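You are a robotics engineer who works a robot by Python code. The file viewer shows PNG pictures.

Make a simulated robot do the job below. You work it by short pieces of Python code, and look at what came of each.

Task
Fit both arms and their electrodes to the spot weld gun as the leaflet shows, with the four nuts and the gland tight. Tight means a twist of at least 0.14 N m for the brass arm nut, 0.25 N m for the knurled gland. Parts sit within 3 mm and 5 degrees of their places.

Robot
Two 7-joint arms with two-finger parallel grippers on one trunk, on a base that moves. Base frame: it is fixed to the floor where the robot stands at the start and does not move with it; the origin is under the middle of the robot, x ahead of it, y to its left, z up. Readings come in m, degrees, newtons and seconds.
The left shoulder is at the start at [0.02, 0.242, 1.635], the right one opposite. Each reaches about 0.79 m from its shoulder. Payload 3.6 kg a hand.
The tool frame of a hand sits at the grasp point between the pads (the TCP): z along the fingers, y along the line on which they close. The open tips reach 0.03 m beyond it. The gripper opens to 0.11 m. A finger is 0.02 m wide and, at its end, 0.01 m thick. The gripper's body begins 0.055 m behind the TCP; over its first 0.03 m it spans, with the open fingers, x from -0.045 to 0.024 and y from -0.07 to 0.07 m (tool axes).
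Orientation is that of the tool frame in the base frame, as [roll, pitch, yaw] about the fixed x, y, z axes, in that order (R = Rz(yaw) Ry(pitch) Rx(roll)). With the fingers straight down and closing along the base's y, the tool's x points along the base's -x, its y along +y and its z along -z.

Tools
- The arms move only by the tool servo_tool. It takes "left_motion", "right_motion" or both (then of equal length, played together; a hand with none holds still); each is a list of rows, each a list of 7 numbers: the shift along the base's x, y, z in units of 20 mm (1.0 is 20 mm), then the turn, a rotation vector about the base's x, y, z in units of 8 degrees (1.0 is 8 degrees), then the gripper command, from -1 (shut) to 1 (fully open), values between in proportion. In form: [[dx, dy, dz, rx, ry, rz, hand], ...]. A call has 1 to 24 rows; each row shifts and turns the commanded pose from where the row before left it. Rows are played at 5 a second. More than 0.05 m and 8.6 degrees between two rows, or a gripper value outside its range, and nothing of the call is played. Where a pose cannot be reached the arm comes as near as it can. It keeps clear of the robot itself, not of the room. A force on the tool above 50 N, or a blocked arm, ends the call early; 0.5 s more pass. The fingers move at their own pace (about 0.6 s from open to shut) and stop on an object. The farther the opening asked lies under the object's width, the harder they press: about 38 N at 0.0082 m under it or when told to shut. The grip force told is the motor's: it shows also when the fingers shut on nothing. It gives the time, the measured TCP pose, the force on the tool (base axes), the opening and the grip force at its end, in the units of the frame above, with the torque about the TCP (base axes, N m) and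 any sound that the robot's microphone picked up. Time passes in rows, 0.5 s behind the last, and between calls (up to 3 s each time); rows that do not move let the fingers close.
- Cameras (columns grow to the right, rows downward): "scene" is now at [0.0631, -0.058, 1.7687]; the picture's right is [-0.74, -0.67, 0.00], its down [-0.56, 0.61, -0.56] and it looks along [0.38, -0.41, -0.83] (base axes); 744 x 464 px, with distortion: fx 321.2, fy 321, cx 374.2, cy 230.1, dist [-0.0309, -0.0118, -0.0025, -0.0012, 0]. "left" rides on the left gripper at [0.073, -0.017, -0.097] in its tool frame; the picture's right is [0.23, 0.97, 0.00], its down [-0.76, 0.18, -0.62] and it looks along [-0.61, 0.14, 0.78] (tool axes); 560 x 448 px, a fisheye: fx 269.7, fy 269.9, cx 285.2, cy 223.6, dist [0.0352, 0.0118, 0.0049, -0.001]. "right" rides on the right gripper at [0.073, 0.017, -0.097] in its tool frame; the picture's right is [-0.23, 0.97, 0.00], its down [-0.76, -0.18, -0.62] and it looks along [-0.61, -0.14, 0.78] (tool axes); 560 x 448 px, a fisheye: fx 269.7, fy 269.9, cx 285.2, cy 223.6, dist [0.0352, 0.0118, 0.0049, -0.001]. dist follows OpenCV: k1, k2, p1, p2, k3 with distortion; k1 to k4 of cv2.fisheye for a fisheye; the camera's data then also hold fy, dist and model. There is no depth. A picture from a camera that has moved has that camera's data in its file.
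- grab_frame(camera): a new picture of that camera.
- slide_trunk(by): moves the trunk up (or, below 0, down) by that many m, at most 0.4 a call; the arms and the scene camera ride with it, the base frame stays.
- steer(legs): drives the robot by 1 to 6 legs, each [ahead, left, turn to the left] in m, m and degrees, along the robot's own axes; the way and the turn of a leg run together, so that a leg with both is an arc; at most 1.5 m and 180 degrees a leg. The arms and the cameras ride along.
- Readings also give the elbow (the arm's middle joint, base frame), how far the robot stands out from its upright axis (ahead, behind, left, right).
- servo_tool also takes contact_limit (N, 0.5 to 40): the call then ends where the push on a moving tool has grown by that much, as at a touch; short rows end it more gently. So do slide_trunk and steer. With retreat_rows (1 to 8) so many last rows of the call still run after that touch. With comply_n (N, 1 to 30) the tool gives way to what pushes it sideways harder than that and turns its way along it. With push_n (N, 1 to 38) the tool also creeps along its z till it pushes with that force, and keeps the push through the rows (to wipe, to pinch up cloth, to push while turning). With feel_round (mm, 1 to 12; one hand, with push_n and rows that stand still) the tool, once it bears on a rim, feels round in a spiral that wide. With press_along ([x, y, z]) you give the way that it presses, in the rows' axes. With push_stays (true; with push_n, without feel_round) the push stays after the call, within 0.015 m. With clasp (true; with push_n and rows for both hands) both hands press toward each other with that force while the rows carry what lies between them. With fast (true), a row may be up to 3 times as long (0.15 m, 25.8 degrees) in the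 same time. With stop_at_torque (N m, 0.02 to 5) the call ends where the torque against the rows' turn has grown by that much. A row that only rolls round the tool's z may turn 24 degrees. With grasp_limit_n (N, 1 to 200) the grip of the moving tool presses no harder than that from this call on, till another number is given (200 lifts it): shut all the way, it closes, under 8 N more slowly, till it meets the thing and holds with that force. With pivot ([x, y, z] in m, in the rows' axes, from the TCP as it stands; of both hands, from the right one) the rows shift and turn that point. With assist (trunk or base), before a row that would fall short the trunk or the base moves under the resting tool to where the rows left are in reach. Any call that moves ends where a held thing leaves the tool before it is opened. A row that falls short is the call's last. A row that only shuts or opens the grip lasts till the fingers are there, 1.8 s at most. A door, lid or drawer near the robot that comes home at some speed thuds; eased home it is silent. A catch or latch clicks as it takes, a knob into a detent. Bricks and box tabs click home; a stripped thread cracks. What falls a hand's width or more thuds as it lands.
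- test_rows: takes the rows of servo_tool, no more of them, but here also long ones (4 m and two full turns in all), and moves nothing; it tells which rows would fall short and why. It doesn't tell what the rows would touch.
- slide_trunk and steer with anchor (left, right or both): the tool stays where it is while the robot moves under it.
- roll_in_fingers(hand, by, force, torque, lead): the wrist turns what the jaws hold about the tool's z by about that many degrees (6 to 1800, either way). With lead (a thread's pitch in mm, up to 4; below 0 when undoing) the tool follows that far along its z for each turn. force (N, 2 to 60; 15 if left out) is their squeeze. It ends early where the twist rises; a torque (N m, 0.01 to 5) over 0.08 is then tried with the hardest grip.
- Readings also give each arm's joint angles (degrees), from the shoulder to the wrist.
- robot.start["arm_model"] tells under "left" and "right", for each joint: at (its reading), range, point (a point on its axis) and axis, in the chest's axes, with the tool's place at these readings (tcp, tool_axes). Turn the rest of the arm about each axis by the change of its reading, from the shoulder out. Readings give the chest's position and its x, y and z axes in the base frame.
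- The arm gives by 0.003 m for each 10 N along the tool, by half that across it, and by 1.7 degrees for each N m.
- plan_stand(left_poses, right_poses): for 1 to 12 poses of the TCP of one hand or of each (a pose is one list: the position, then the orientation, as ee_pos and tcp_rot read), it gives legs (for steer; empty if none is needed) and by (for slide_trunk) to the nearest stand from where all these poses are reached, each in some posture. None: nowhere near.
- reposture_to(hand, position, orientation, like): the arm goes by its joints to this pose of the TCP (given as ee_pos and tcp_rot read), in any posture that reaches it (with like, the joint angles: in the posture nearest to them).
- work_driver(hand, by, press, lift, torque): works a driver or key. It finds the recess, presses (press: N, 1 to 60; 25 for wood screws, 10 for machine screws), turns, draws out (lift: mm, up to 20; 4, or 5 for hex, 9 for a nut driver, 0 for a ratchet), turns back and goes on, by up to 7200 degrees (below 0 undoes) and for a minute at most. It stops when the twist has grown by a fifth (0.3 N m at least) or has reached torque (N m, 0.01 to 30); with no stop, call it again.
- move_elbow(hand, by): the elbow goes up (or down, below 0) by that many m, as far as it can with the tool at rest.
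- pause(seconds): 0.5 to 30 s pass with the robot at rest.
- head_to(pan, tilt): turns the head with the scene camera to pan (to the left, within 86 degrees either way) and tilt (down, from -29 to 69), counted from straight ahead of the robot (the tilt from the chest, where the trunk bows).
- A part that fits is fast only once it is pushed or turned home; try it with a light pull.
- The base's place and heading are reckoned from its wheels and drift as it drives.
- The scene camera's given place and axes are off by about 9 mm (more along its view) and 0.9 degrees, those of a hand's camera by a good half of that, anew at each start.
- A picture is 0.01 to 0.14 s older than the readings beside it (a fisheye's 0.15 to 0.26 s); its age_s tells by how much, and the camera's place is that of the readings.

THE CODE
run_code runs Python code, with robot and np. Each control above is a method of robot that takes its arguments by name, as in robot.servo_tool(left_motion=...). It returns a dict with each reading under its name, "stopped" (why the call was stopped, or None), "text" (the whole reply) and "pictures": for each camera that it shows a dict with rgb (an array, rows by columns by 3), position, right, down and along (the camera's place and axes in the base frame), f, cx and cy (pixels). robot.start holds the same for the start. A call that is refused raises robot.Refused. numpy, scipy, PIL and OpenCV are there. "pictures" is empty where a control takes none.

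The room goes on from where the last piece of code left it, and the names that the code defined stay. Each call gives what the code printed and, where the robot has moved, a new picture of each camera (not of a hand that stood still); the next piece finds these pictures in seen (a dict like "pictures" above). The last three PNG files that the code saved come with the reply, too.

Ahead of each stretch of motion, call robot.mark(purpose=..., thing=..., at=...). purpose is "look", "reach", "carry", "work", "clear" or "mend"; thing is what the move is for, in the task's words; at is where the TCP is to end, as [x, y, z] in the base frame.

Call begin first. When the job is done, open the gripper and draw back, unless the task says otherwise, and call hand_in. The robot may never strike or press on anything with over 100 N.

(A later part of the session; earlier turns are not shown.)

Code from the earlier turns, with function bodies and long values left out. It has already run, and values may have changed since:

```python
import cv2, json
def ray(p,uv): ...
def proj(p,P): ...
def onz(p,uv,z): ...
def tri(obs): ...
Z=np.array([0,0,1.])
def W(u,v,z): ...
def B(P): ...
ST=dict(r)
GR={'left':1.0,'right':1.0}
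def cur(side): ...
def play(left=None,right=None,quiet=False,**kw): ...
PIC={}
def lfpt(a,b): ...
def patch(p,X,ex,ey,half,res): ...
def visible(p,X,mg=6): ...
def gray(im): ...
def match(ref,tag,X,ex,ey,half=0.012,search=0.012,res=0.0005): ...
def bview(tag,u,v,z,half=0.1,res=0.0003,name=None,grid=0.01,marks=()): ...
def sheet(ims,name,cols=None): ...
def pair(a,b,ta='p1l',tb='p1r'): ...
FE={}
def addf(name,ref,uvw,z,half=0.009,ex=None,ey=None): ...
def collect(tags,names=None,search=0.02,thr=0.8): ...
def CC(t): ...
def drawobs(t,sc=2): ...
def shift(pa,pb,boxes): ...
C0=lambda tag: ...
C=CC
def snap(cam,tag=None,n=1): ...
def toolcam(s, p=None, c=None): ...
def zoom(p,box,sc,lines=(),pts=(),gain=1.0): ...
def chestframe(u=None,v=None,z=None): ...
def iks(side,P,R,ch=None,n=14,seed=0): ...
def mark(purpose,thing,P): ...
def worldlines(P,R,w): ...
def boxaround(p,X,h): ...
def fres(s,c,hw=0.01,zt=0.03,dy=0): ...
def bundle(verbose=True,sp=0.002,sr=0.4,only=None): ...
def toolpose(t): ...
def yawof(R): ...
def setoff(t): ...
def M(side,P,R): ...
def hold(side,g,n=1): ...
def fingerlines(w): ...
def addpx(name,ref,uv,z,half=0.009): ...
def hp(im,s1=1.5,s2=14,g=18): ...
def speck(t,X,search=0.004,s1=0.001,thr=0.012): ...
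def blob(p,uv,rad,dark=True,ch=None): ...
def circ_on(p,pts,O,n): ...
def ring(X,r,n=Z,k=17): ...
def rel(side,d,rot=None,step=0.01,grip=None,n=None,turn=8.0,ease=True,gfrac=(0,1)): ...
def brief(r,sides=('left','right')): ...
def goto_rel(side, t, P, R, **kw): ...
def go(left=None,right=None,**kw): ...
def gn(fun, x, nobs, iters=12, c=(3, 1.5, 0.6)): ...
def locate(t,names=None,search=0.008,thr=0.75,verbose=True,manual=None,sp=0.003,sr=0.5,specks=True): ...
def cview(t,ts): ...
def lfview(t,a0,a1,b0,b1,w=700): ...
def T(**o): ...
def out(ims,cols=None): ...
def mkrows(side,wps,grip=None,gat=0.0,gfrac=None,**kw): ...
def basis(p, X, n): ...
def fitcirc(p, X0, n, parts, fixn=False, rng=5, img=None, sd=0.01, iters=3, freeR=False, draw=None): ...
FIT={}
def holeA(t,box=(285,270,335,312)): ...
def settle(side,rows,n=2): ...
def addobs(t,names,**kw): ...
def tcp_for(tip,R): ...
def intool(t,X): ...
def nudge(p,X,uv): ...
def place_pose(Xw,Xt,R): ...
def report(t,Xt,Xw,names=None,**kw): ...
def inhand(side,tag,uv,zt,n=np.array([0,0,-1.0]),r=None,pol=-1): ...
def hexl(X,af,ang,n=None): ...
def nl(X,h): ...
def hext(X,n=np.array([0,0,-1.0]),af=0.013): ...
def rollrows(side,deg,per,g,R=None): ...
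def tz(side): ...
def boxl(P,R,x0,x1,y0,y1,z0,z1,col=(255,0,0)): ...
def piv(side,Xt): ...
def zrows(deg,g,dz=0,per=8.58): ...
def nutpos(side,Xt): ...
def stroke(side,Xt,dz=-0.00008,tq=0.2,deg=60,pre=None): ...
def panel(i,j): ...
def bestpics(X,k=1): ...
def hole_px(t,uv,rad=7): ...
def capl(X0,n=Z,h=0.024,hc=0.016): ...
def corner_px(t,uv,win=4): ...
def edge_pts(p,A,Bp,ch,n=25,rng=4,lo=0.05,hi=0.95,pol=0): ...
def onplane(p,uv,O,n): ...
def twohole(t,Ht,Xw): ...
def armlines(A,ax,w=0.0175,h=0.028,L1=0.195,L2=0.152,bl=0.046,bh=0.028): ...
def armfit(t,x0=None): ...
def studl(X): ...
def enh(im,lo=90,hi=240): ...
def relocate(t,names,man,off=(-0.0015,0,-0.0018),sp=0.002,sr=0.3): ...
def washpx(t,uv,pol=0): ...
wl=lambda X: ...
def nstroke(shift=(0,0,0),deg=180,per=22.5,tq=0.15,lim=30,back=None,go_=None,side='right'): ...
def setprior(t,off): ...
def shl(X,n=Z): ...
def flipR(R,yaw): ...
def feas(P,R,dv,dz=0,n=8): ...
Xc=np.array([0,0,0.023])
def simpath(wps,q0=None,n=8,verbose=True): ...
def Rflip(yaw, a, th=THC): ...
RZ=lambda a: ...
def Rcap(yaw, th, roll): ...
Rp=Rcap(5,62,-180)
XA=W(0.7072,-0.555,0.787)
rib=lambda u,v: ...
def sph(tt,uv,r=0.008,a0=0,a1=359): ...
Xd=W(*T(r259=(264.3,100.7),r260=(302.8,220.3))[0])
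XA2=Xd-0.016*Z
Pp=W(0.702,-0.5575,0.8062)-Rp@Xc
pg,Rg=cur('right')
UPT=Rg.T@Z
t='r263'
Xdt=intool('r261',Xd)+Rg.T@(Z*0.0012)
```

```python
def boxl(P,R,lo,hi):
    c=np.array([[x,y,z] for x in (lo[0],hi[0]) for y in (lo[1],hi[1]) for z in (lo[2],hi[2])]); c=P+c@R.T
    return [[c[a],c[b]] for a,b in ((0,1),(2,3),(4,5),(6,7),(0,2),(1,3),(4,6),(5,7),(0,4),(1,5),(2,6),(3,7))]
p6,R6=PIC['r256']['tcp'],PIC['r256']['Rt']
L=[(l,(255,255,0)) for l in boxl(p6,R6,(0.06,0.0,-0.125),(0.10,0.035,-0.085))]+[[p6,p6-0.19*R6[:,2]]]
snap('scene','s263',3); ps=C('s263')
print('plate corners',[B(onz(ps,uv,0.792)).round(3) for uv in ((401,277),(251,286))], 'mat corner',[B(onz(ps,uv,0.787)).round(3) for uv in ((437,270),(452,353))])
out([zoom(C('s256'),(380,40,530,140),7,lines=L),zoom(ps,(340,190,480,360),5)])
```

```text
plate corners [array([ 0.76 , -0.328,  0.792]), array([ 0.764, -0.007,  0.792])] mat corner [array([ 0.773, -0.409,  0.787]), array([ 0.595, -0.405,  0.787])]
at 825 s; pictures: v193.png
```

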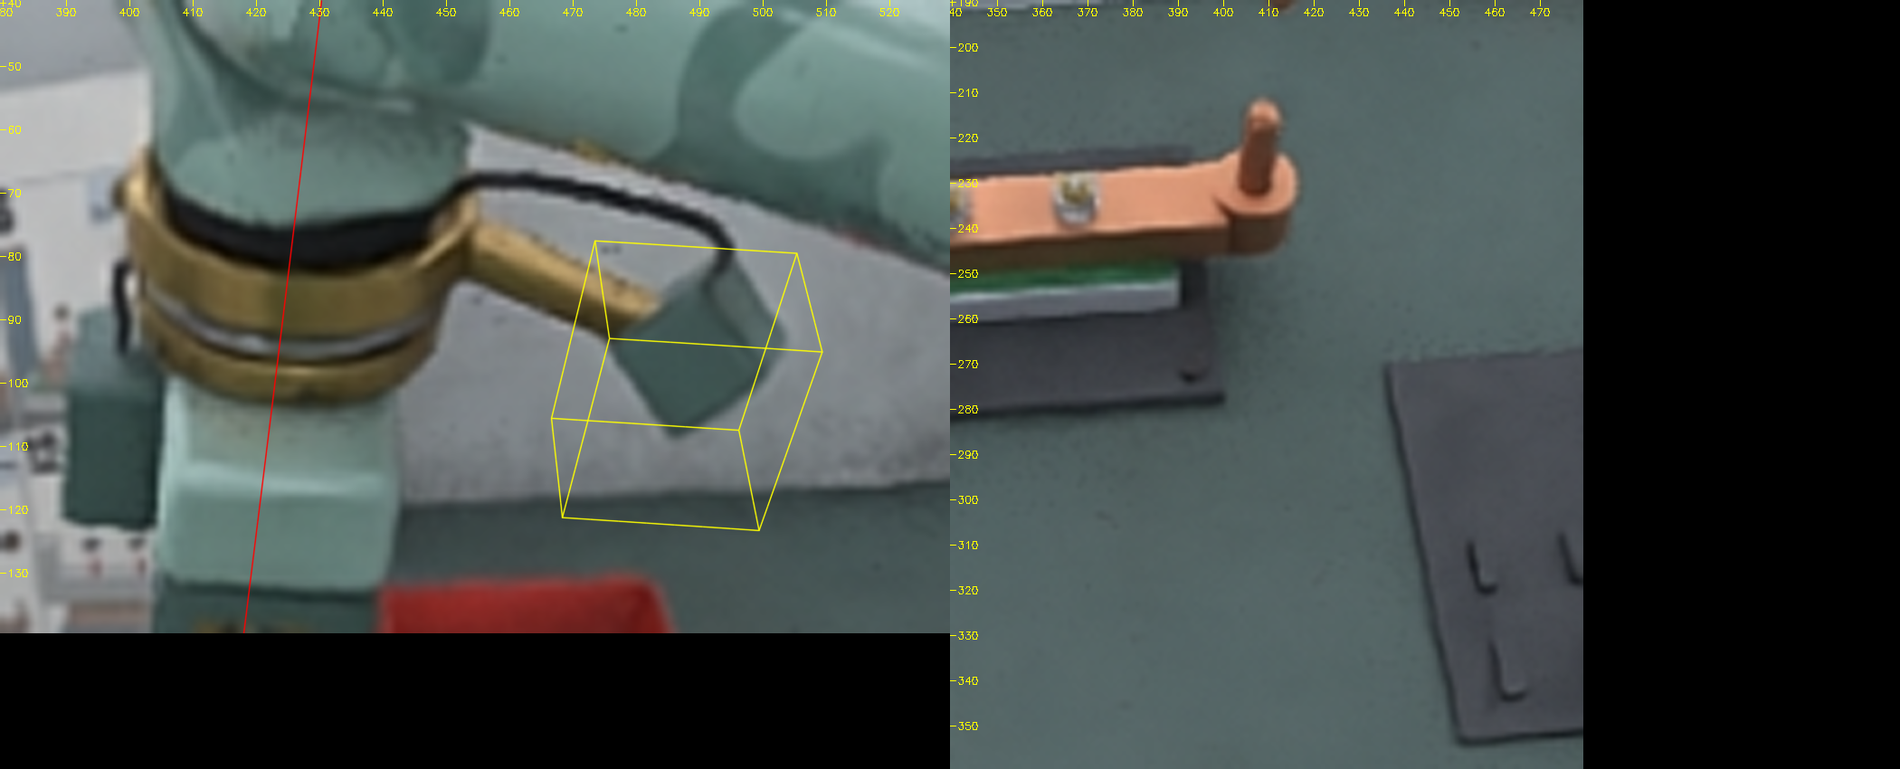

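```python
Xrim=Xdt-0.0145*UPT; print(Xrim*1e3)
YF=3; Rf=Rcap(YF,118,0); print(B(Rf@UPT))
Pf=W(0.785,-0.349,0.973)-Rf@Xrim
mark('carry','electrode cap',W(0.8385,-0.3467,0.992)-Rf@Xrim)
p,R=cur('right')
rows=mkrows('right',[(p+W(0.005,0.005,0.05),Rcap(5,65,-170)),(W(0.715,-0.51,0.95),Rcap(4,81,-120)),(W(0.74,-0.43,0.975),Rcap(3.5,100,-60)),(Pf,Rf)],step=0.02)
print(len(rows)); 
r=go(right=settle('right',rows))
snap('right','r264',3); snap('scene','s264',3); t='r264'
out([cv2.resize(PIC[t]['rgb'],None,fx=2.4,fy=2.4,interpolation=cv2.INTER_CUBIC)])
out([zoom(PIC['s264'],(330,130,520,380),5)])
```

```text
[-14.1889   0.0119  29.4937]
[ 0.     -0.0008 -1.    ]
26
right uvz [ 0.7649 -0.3501  0.9472] yaw 2.9 z_t [0.88  0.042 0.473] F [-0.3 -0.4  0.1] T [-0.    0.01 -0.01] w 0.0145 gf 37.6 q [25, 22, -77, 83, -71, -95, 151] elb [ 0.48 -0.58  0.99]
 t 831.0 stopped:  {'left_mean force': [0.04, 0.26, 0.22], 'right_mean force': [0.16, -0.23, -0.21], 'stops so far': '1, the hardest at 66 N'}
at 831 s; pictures: scene, right, v194.png, v195.png
```

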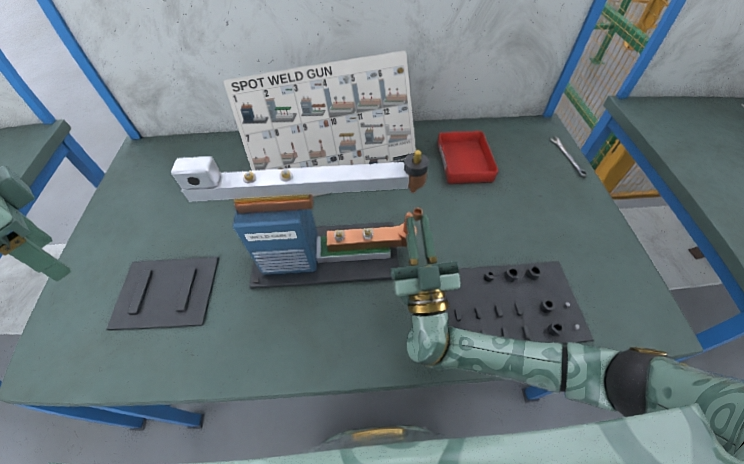

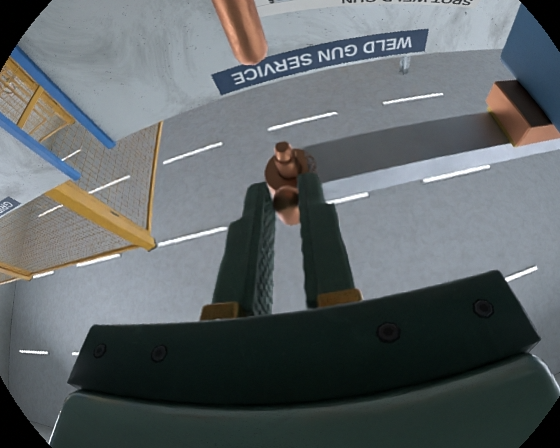

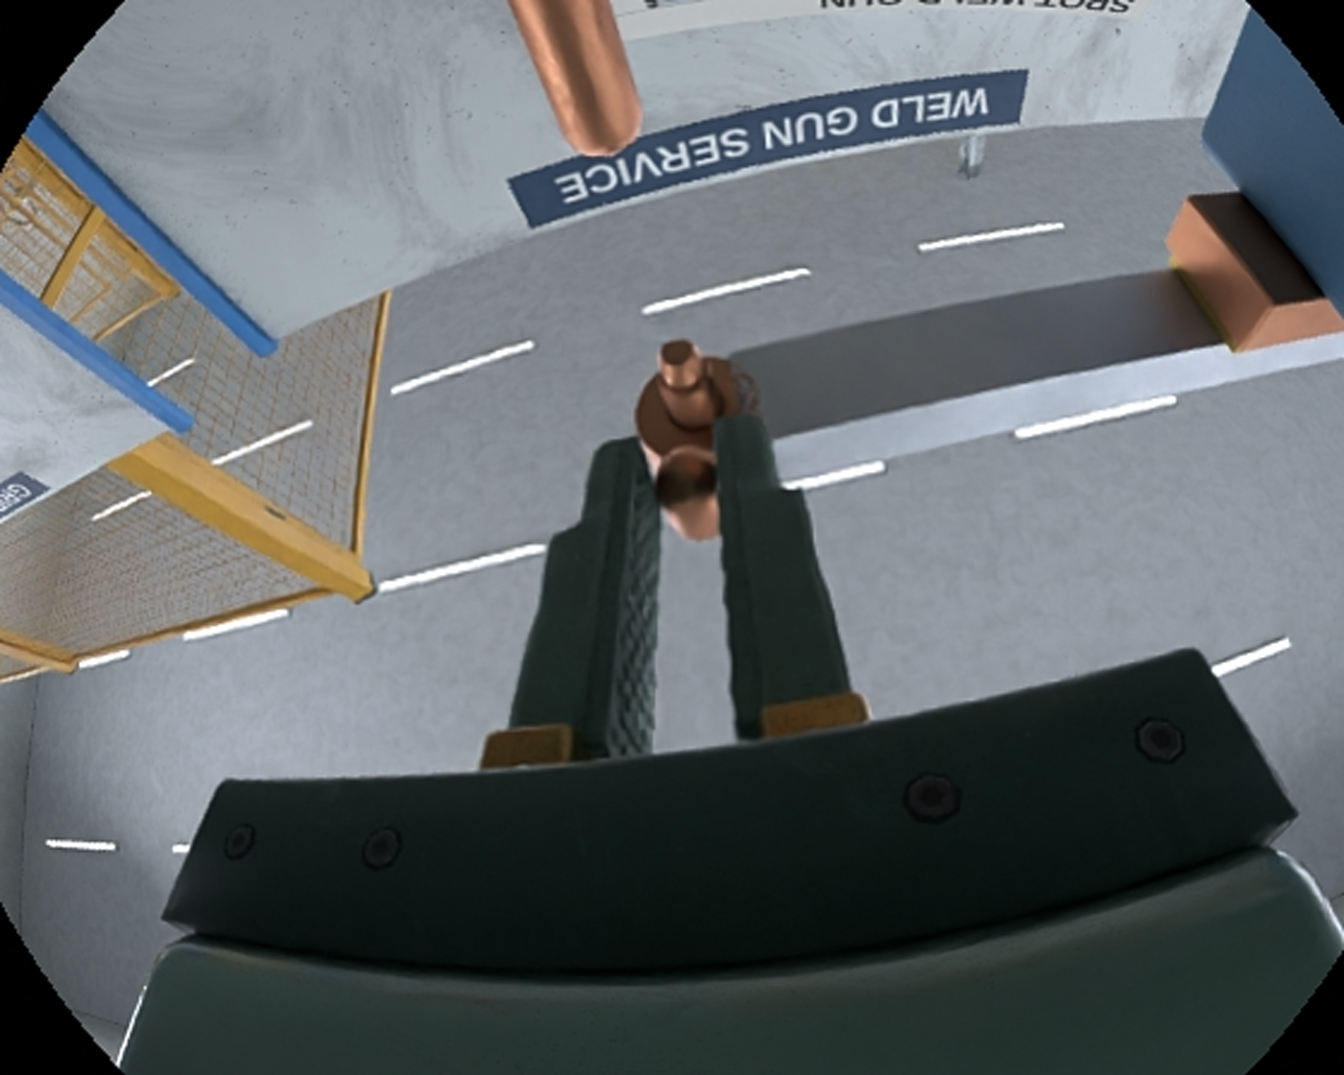

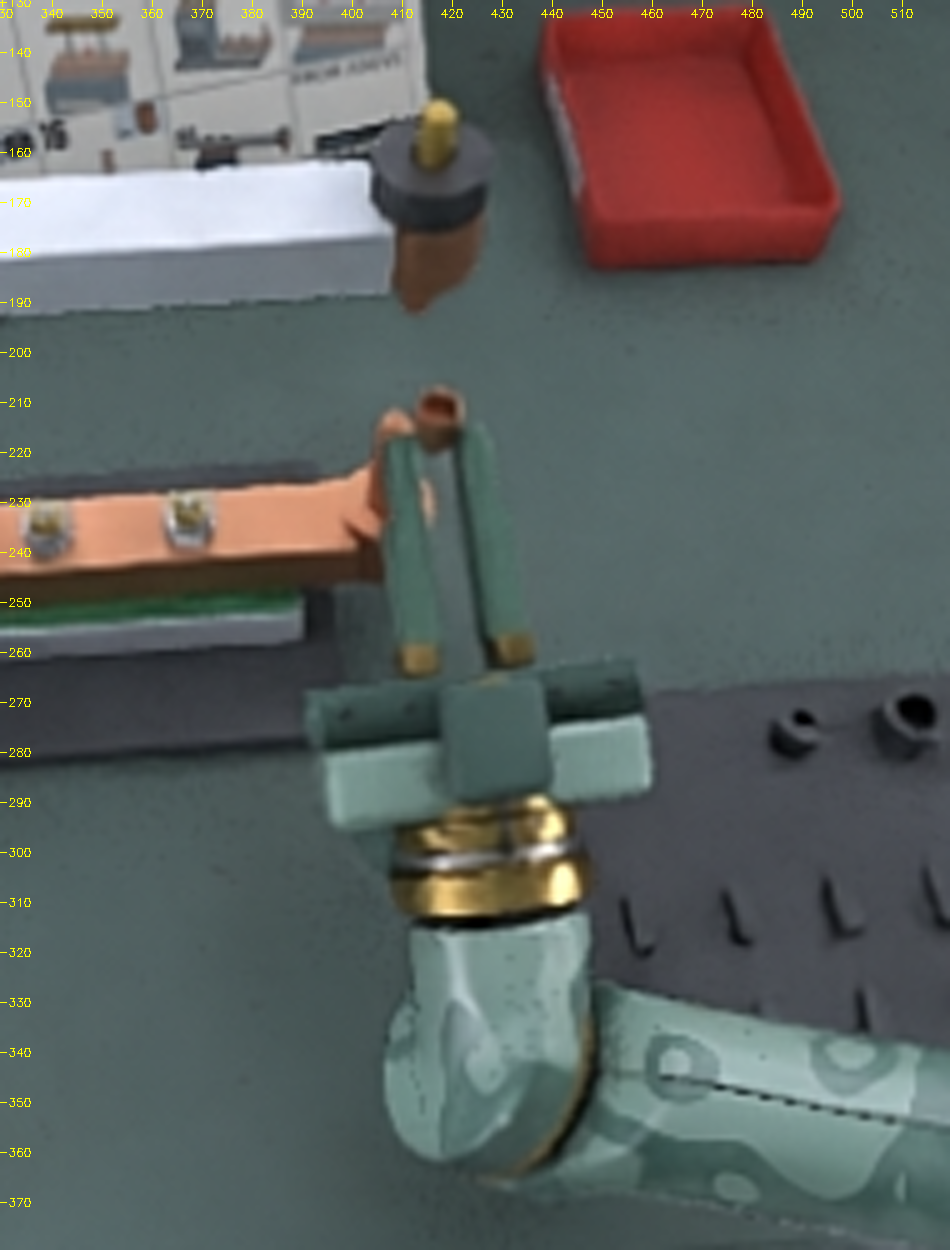

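```python
snap('right','r264',6); snap('scene','s264',8); t='r264'; setprior(t,(0,0,0))
out([zoom(C(t),(255,130,325,235),11,gain=1.3),zoom(C(t),(200,0,290,80),9),zoom(PIC['s264'],(395,170,440,230),16)])
print(proj(C(t),np.array([W(0.8385,-0.3467,z) for z in (0.906,0.914,0.982,0.992,1.008)])))
```

```text
[[248.615   51.8088]
 [253.4161  64.8844]
 [282.6554 146.8116]
 [285.6311 155.3853]
 [289.8921 167.7429]]
at 831 s; pictures: v196.png
```

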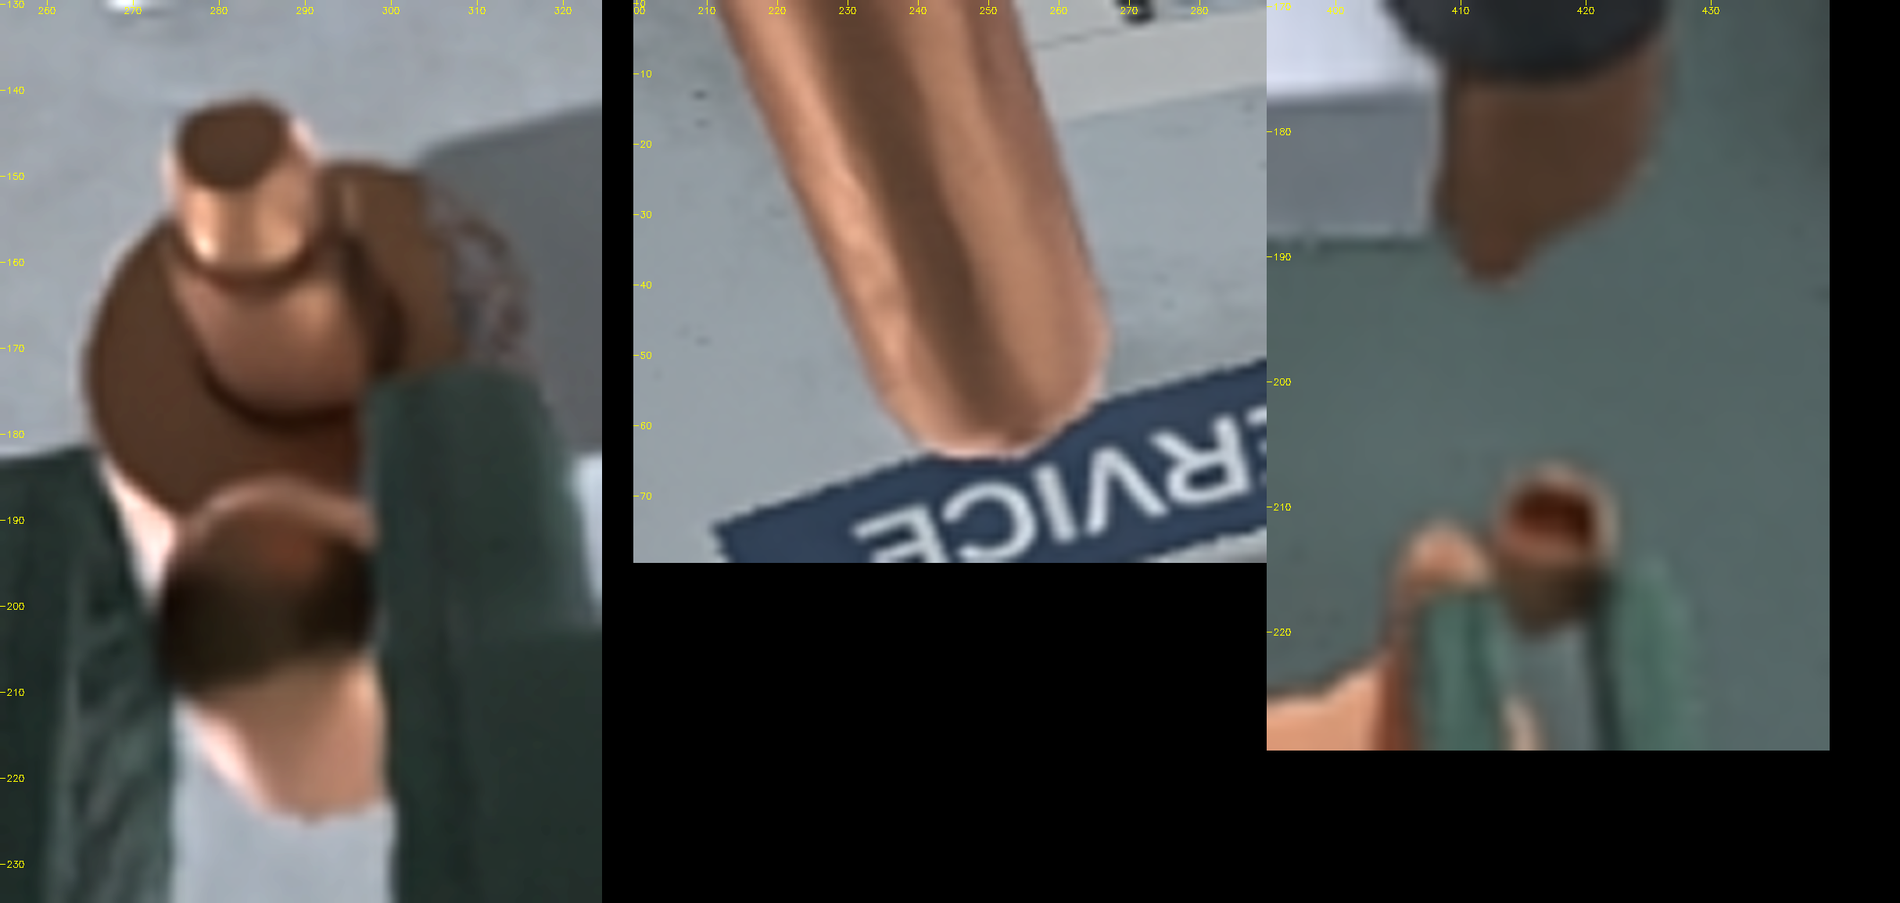

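```python
tc=toolcam('right',PIC[t]); P,R=toolpose(t)
# cap in hand: dome circle and rim's near edge
def capfit(tag):
    tc=toolcam('right',PIC[tag]); 
    X=fitcirc(tc,Xrim,-UPT,[(0.008,0,110,215,0)],fixn=True,rng=2); return X,FIT['res'].std(),FIT['lines']
print(capfit(t)[:2],Xrim)
Xe=onz(C(t),(281.6,146.2),0.982); Xe=fitcirc(C(t),Xe,-Z,[(0.0045,0,0,359,-1)],fixn=True,rng=2,freeR=True); print('end',B(Xe),0.0045+FIT['dR'],proj(C(t),Xe[None])); L=FIT['lines']
Xhb=onz(C(t),(290,170),1.008); Xhb=fitcirc(C(t),Xhb,-Z,[(0.020,0,-70,110,-1)],fixn=True,rng=2); print('holder bottom',B(Xhb),FIT['res'].std()); L+=FIT['lines']
ps=C('s264'); rim=P+R@Xrim; sh=np.array([417.5,210.8])-proj(ps,rim[None])[0]; print('scene shift',sh,'rim',B(rim))
Xs_,res=tri([(C(t),proj(C(t),Xe[None])[0]),(ps,np.array([412.7,190.9])-sh)]); print('spigot',B(Xs_),res)
Xl,res=tri([(C(t),(250.3,48.3)),(ps,np.array([408.6,215.0])-sh)]); print('lower dome centre',B(Xl),res)
out([zoom(C(t),(255,130,325,235),11,gain=1.3,lines=L+capl(rim,-Z,0.0225,0.0145))])
```

```text
(array([-0.014 ,  0.0015,  0.0299]), np.float64(0.921326668753474)) [-0.0142  0.      0.0295]
end [ 0.8392 -0.3473  0.982 ] 0.004749297686392816 [[281.6195 146.2929]]
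holder bottom [ 0.8376 -0.3471  1.008 ] 0.8522551855301934
scene shift [ 0.3534 -6.0039] rim [ 0.783  -0.3484  0.9719]
spigot [ 0.8298 -0.3466  0.9712] [array([-0.4,  0.2]), array([-0.1, -0. ])]
lower dome centre [ 0.8291 -0.3446  0.8994] [array([-0.2,  0.1]), array([-0.,  0.])]
at 831 s; pictures: v197.png
```

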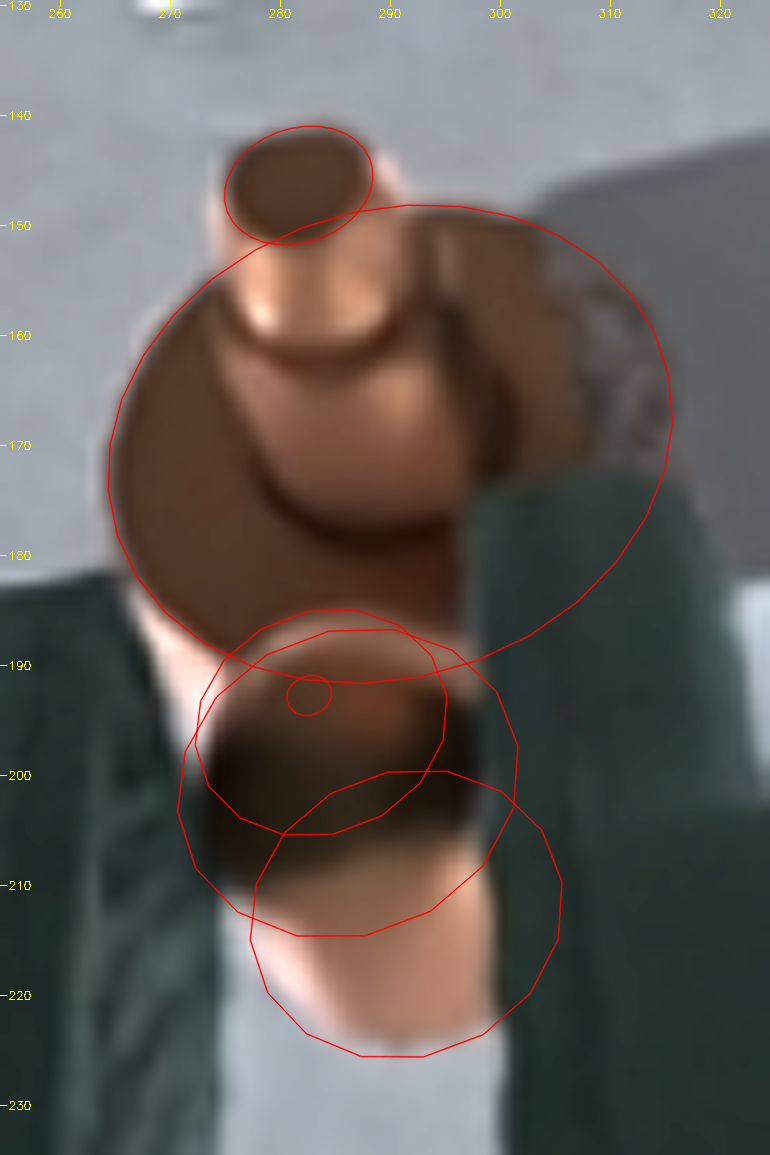

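```python
print('stem top pred',proj(ps,np.array([W(0.8385,-0.3467,1.0733),W(0.8385,-0.3467,0.982),W(0.8385,-0.3467,0.906)])))
Ls=[]
for sg in (1,-1): Ls+=[(l,(255,255,0)) for l in boxl(P,R,(-0.01,sg*0.00725,-0.055),(0.01,sg*0.017,0.028))]
Ls+=[(l,(0,255,255)) for l in boxl(P,R,(-0.024,-0.056,-0.09),(0.024,0.056,-0.055))]
Ls+=capl(rim,-Z,0.0225,0.0145)+[ring(W(0.8385,-0.3467,1.0733),0.005),ring(W(0.8385,-0.3467,0.982),0.005),ring(W(0.8385,-0.3467,1.008),0.02),ring(W(0.8385,-0.3467,0.906),0.008)]
out([zoom(ps,(380,140,470,310),8,lines=Ls),zoom(ps,(380,140,470,310),8)])
```

```text
stem top pred [[416.9338 149.8955]
 [412.0564 189.3216]
 [408.8249 215.2306]]
at 831 s; pictures: v198.png
```

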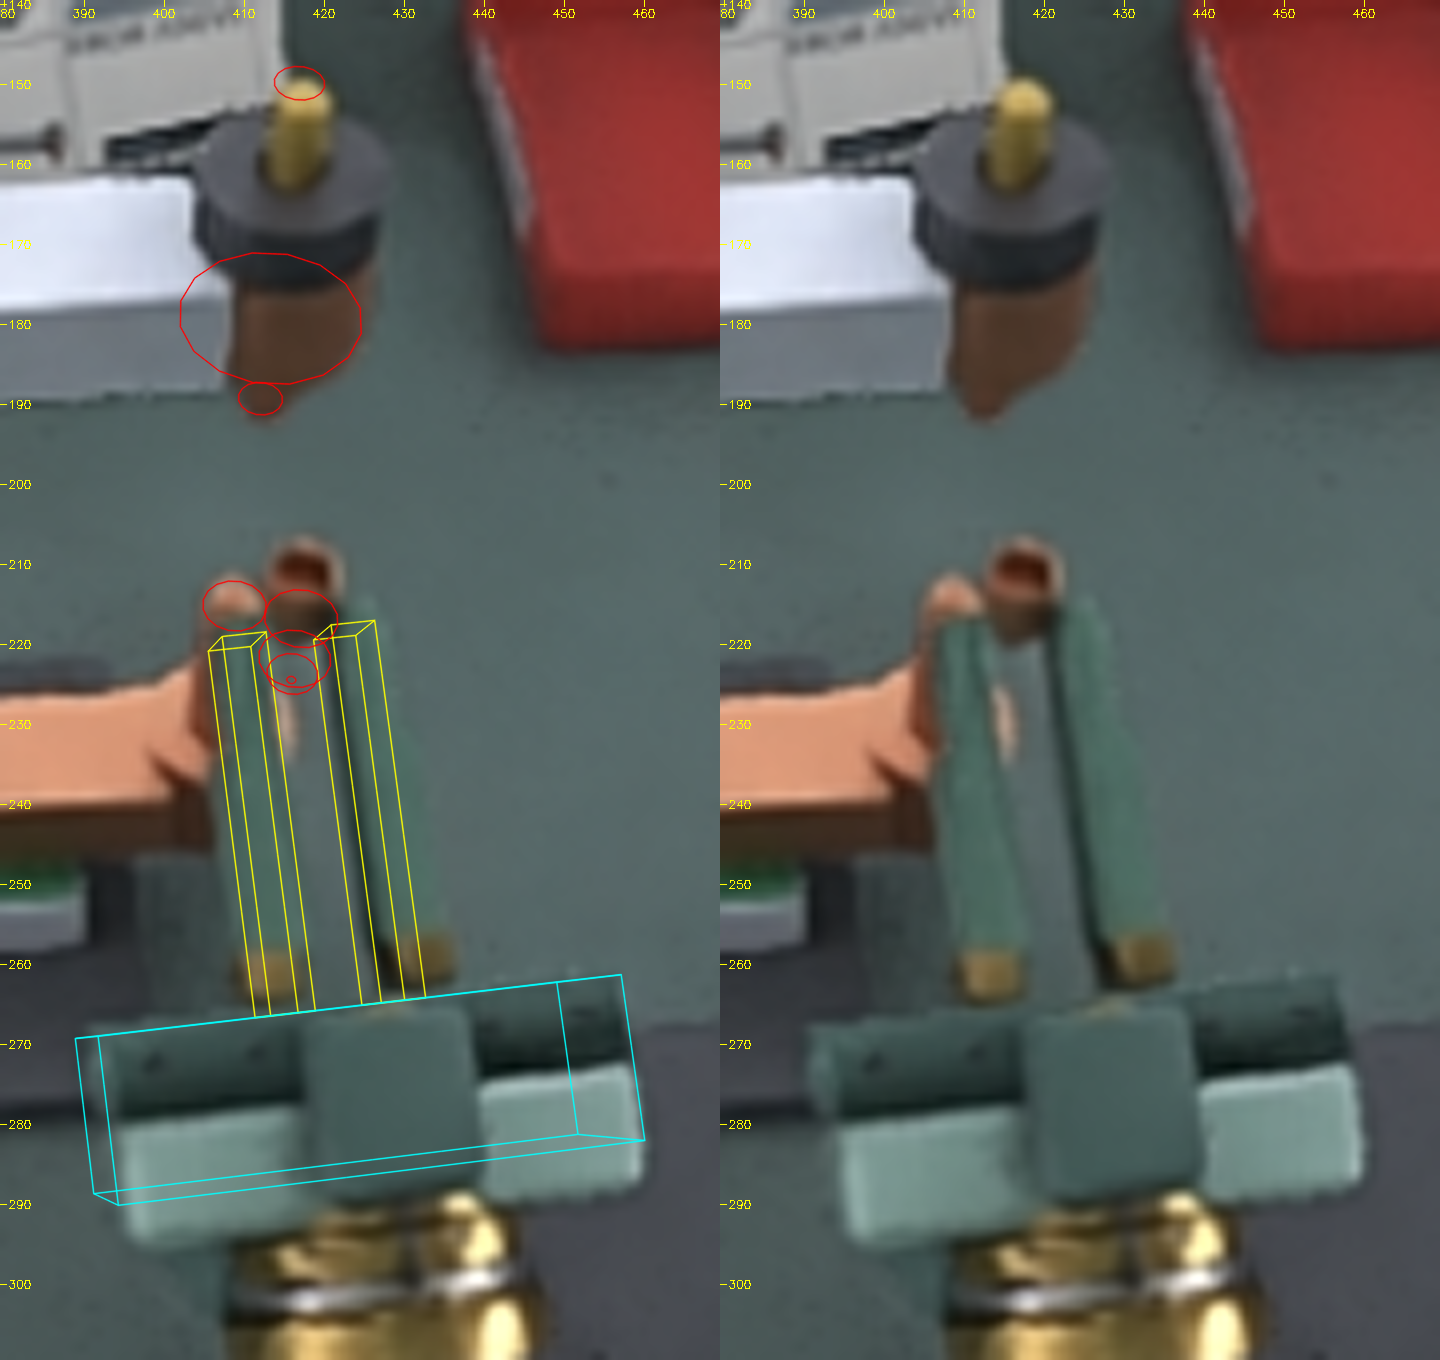

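```python
HO={'hA':(0.745,-0.516,0.003),'hB':(0.741,-0.566,0.0085),'hC':(0.7444,-0.6157,0.0085),'hD':(0.668,-0.616,0.008),'hE':(0.62,-0.615,0.008)}
setprior('r240',(-0.001,-0.0003,-0.0015))
obs={}
for k,(u,v,rr) in HO.items():
    obs[k]={}
    for tt in ('r202','r209','r215','r228','r238','r240','r204'):
        if tt=='r204': continue
        pc=C(tt); X=W(u,v,0.805); uv=proj(pc,X[None])[0]
        if not(20<uv[0]<540 and 12<uv[1]<285): continue
        g=gray(pc['rgb']); 
        if g[int(uv[1]),int(uv[0])]>45: continue
        Xf=fitcirc(pc,X,Z,[(rr,0,0,359,-1)],fixn=True,rng=3,freeR=True)
        obs[k][tt]=proj(pc,Xf[None])[0]; print(k,tt,B(Xf),round((rr+FIT['dR'])*1e3,2),round(FIT['res'].std(),2))
    if len(obs[k])>1: print('  ->',T(**obs[k]))
```

```text
hA r202 [ 0.7458 -0.5154  0.805 ] 4.06 0.27
hA r215 [ 0.7451 -0.5166  0.805 ] 4.21 0.29
hA r238 [ 0.7448 -0.5172  0.805 ] 4.05 0.21
hA r240 [ 0.7456 -0.518   0.805 ] 4.05 0.14
  -> (array([ 0.7451, -0.5169,  0.8052]), [1.4, 0.4, 0.4, 1.3])
hB r202 [ 0.7461 -0.5654  0.805 ] 8.79 0.13
hB r228 [ 0.7442 -0.5653  0.805 ] 8.51 0.28
hB r238 [ 0.7446 -0.5669  0.805 ] 8.72 0.27
hB r240 [ 0.7453 -0.5673  0.805 ] 8.69 0.25
  -> (array([ 0.7451, -0.5663,  0.8047]), [1.3, 1.1, 0.7, 1.3])
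hC r240 [ 0.7453 -0.6168  0.805 ] 8.62 0.77
hD r202 [ 0.6683 -0.6152  0.805 ] 7.19 0.34
hD r209 [ 0.6684 -0.6148  0.805 ] 6.85 0.32
hD r215 [ 0.6678 -0.6152  0.805 ] 6.99 0.22
hD r228 [ 0.6678 -0.6143  0.805 ] 6.89 0.19
hD r238 [ 0.6685 -0.616   0.805 ] 6.92 0.32
hD r240 [ 0.6692 -0.6163  0.805 ] 6.95 0.26
  -> (array([ 0.6685, -0.6155,  0.8042]), [0.7, 1.1, 0.5, 1.0, 0.7, 1.2])
hE r202 [ 0.6201 -0.6151  0.805 ] 7.04 0.37
hE r209 [ 0.6214 -0.6145  0.805 ] 6.75 0.35
hE r215 [ 0.6201 -0.6146  0.805 ] 6.97 0.28
hE r228 [ 0.6204 -0.6139  0.805 ] 6.97 0.21
  -> (array([ 0.6204, -0.6149,  0.804 ]), [0.2, 0.4, 0.8, 0.7])
at 831 s; pictures: none, as the robot has not moved
```

```python
HM={'hA':(0.7451,-0.5165,0.0041),'hB':(0.7451,-0.5658,0.0087),'hC':(0.7448,-0.6158,0.0087),'hD':(0.6683,-0.6152,0.007),'hE':(0.6203,-0.6149,0.007)}
for k,(u,v,rr) in HM.items(): FE[k]={'X':W(u,v,0.8046)}
init={'r262':{'hA':(222,152),'hB':(301,139),'hC':(384,130),'hD':(415,260)},'r261':{'hA':(222,153),'hB':(301,141),'hC':(384,131),'hD':(415,260)},'r260':{'hA':(250.3,178.5),'hC':(379,164),'hD':(398.5,264.6)},'r263':{'hA':(233,168),'hB':(306,157),'hC':(381,149),'hD':(406,267)}}
ims=[]
for tt,o in init.items():
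    setprior(tt,(0.004,0.003,-0.002)); man={}; L=[]
    for k,uv in o.items():
        X=onz(C(tt),uv,0.8046); X=fitcirc(C(tt),X,Z,[(HM[k][2],0,0,359,-1)],fixn=True,rng=4,freeR=True); man[k]=proj(C(tt),X[None])[0]; L+=FIT['lines']; print(k,round((HM[k][2]+FIT['dR'])*1e3,2),round(FIT['res'].std(),2),end='; ')
    print(); ims.append(zoom(C(tt),(200,110,450,290),3,lines=L))
    P_,R_=relocate(tt,[],man,off=(0.004,0.003,-0.002),sp=0.006,sr=0.3)
    print('  cap base (map) in tool',intool(tt,XA)*1e3,' px',proj(C(tt),np.array([XA,XA+0.016*Z])).round(1).tolist())
out(ims,2)
out([zoom(C(tt),(255,170,320,240),12,lines=capl(XA),gain=1.5) for tt in ('r261','r262')])
```

```text
hA 3.99 0.31; hB 8.38 0.28; hC 8.27 0.27; hD 6.91 0.41; 
r262 4 {'hA': 0.0, 'hB': 0.1, 'hC': 0.4, 'hD': 0.1}
off right [ 2.7  0.5 -0.1] [-0.18  0.08  0.  ]
tool [ 0.6857 -0.5583  0.8183] reading [ 0.683  -0.5588  0.8184]
  cap base (map) in tool [-17.3778  -1.528   33.8971]  px [[289.7, 212.7], [284.1, 199.8]]
hA 3.93 0.41; hB 8.29 0.28; hC 8.37 0.24; hD 6.85 0.54; 
r261 4 {'hA': 0.2, 'hB': 0.2, 'hC': 0.2, 'hD': 0.1}
off right [ 1.3  0.5 -0. ] [-0.09 -0.02 -0.08]
tool [ 0.6851 -0.5587  0.8199] reading [ 0.6838 -0.5592  0.8199]
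  cap base (map) in tool [-18.4934  -1.7597  35.1863]  px [[289.7, 213.0], [284.1, 200.3]]
hA 4.02 0.19; hC 8.39 0.24; hD 6.86 0.26; 
r260 3 {'hA': 0.1, 'hC': 0.2, 'hD': 0.1}
off right [ 2.2  0.3 -0.1] [-0.05 -0.08 -0.01]
tool [ 0.6754 -0.5552  0.8665] reading [ 0.6732 -0.5555  0.8666]
  cap base (map) in tool [-55.5097   2.1687  65.155 ]  px [[305.1, 227.3], [302.1, 218.7]]
hA 4.22 0.18; hB 8.6 0.3; hC 8.62 0.2; hD 7.09 0.25; 
r263 4 {'hA': 0.3, 'hB': 0.3, 'hC': 0.4, 'hD': 0.1}
off right [ 2.   0.5 -2.9] [-0.14  0.05  0.06]
tool [ 0.6845 -0.5582  0.8369] reading [ 0.6825 -0.5587  0.8398]
  cap base (map) in tool [-33.2609  -1.3079  43.6287]  px [[295.3, 223.3], [290.8, 212.8]]
at 831 s; pictures: v199.png, v200.png
```

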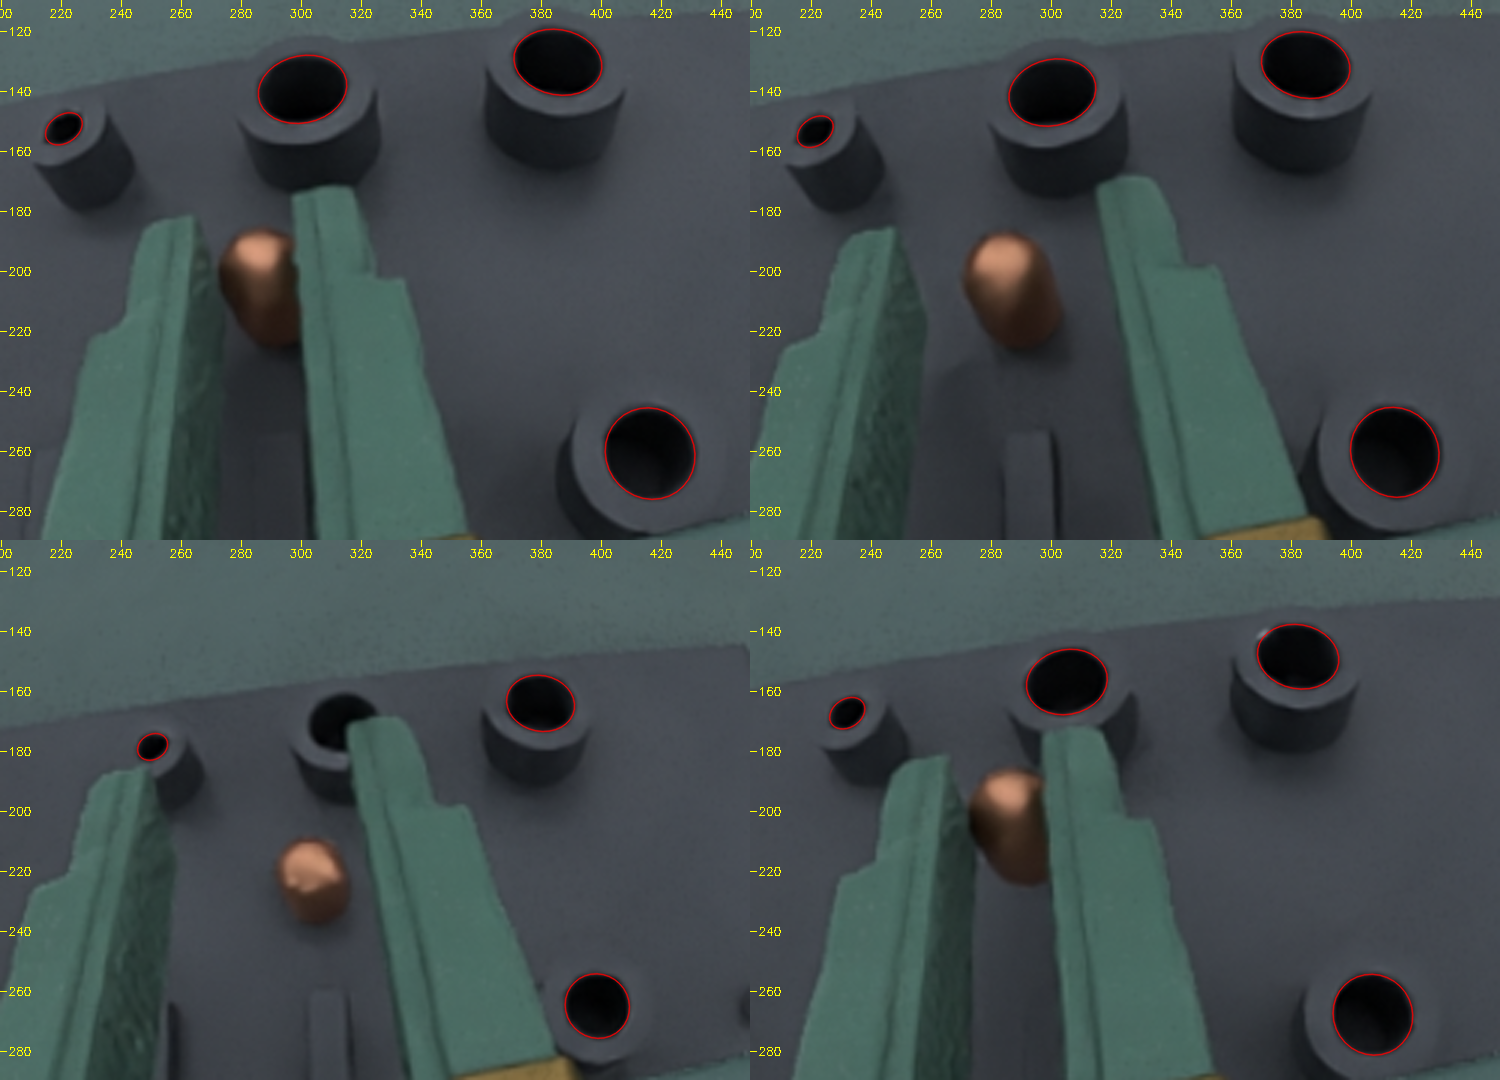

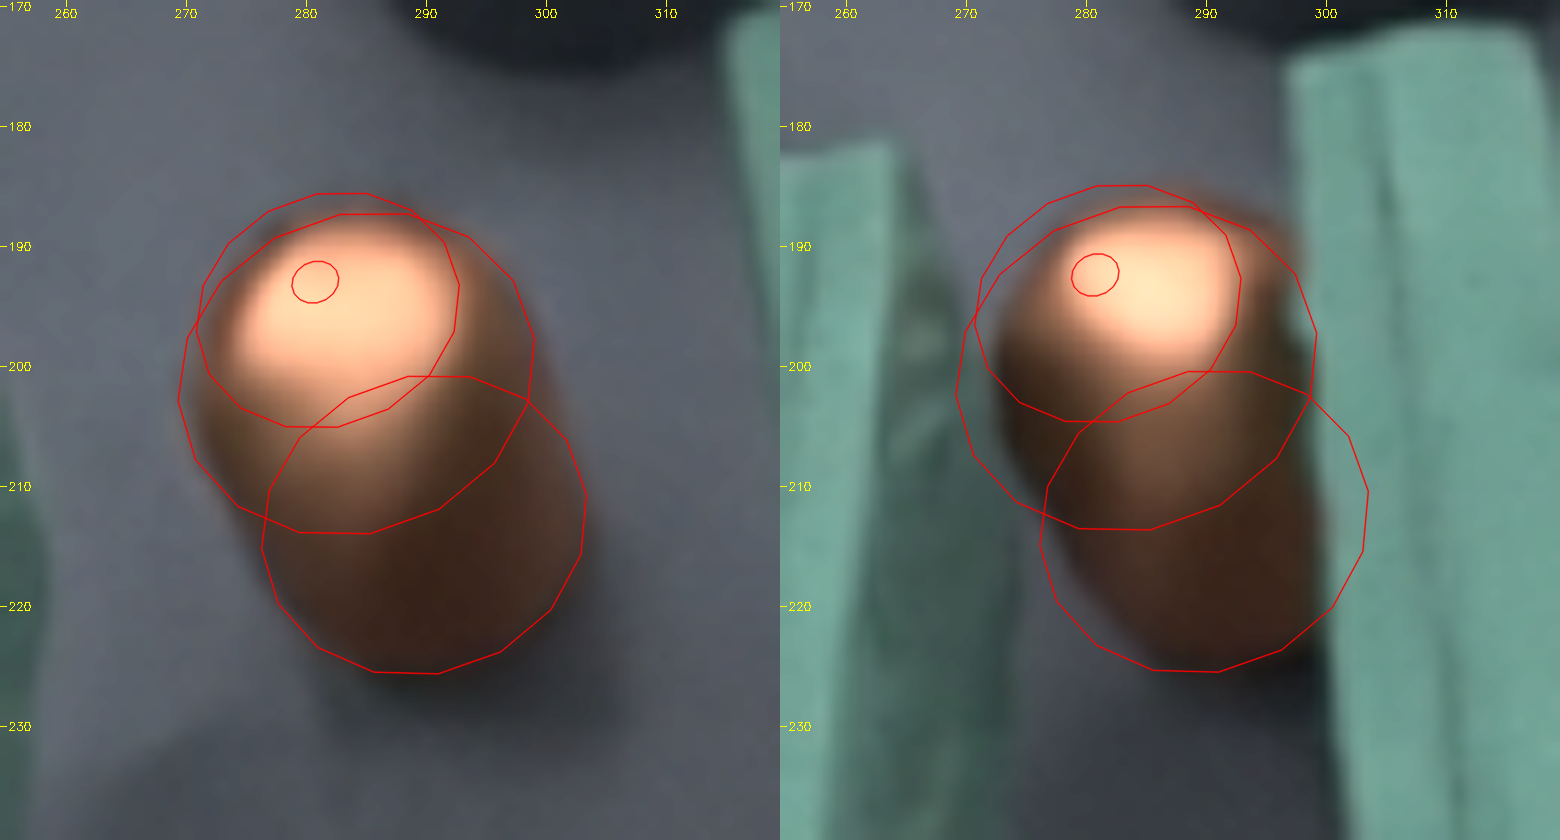

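```python
Xrim=np.array([-0.0178,0,0.0347]); t='r264'; setprior(t,(0,0,0)); P,R=toolpose(t)
rim=P+R@Xrim; sh=np.array([417.5,210.8])-proj(ps,rim[None])[0]
Xs_,res=tri([(C(t),np.array([281.6,146.3])),(ps,np.array([412.6,190.7])-sh)]); dS=Xs_-rim; print('shift',sh,'spigot - rim',B(dS)*1e3)
p,Rr=cur('right'); R11=Rcap(11,118,0); rim0=p+Rr@Xrim
tgt=rim0+dS-0.0065*Z
w1=rim0+dS*0.3; w1[2]=tgt[2]
R7=Rcap(7,118,0)
mark('carry','electrode cap',tgt+0.0165*Z-R11@Xrim)
rows=mkrows('right',[(w1-R7@Xrim,R7),(tgt-R11@Xrim,R11)],step=0.005)
print(len(rows),B(tgt-R11@Xrim))
r=go(right=settle('right',rows),contact_limit=2.5)
snap('right','r265',6); snap('scene','s265',8); t='r265'; setprior(t,(0,0,0))
out([zoom(C(t),(250,170,335,290),8,gain=1.3),zoom(PIC['s265'],(392,165,437,225),16)])
```

```text
shift [ 0.3505 -2.6922] spigot - rim [48.1374  1.4264 -1.5516]
12 [ 0.8133 -0.352   0.9392]
right uvz [ 0.8148 -0.3509  0.9395] yaw 10.8 z_t [0.869 0.167 0.466] F [ 0.5  0.8 -0.2] T [-0.   -0.02 -0.02] w 0.0145 gf 38.3 q [33, 23, -80, 74, -73, -88, 160] elb [ 0.52 -0.59  1.01]
 t 834.0 stopped:  {'left_mean force': [-0.13, -0.2, -0.06], 'right_mean force': [0.15, 0.12, -0.04], 'stops so far': '1, the hardest at 66 N'}
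at 834 s; pictures: scene, right, v201.png
```

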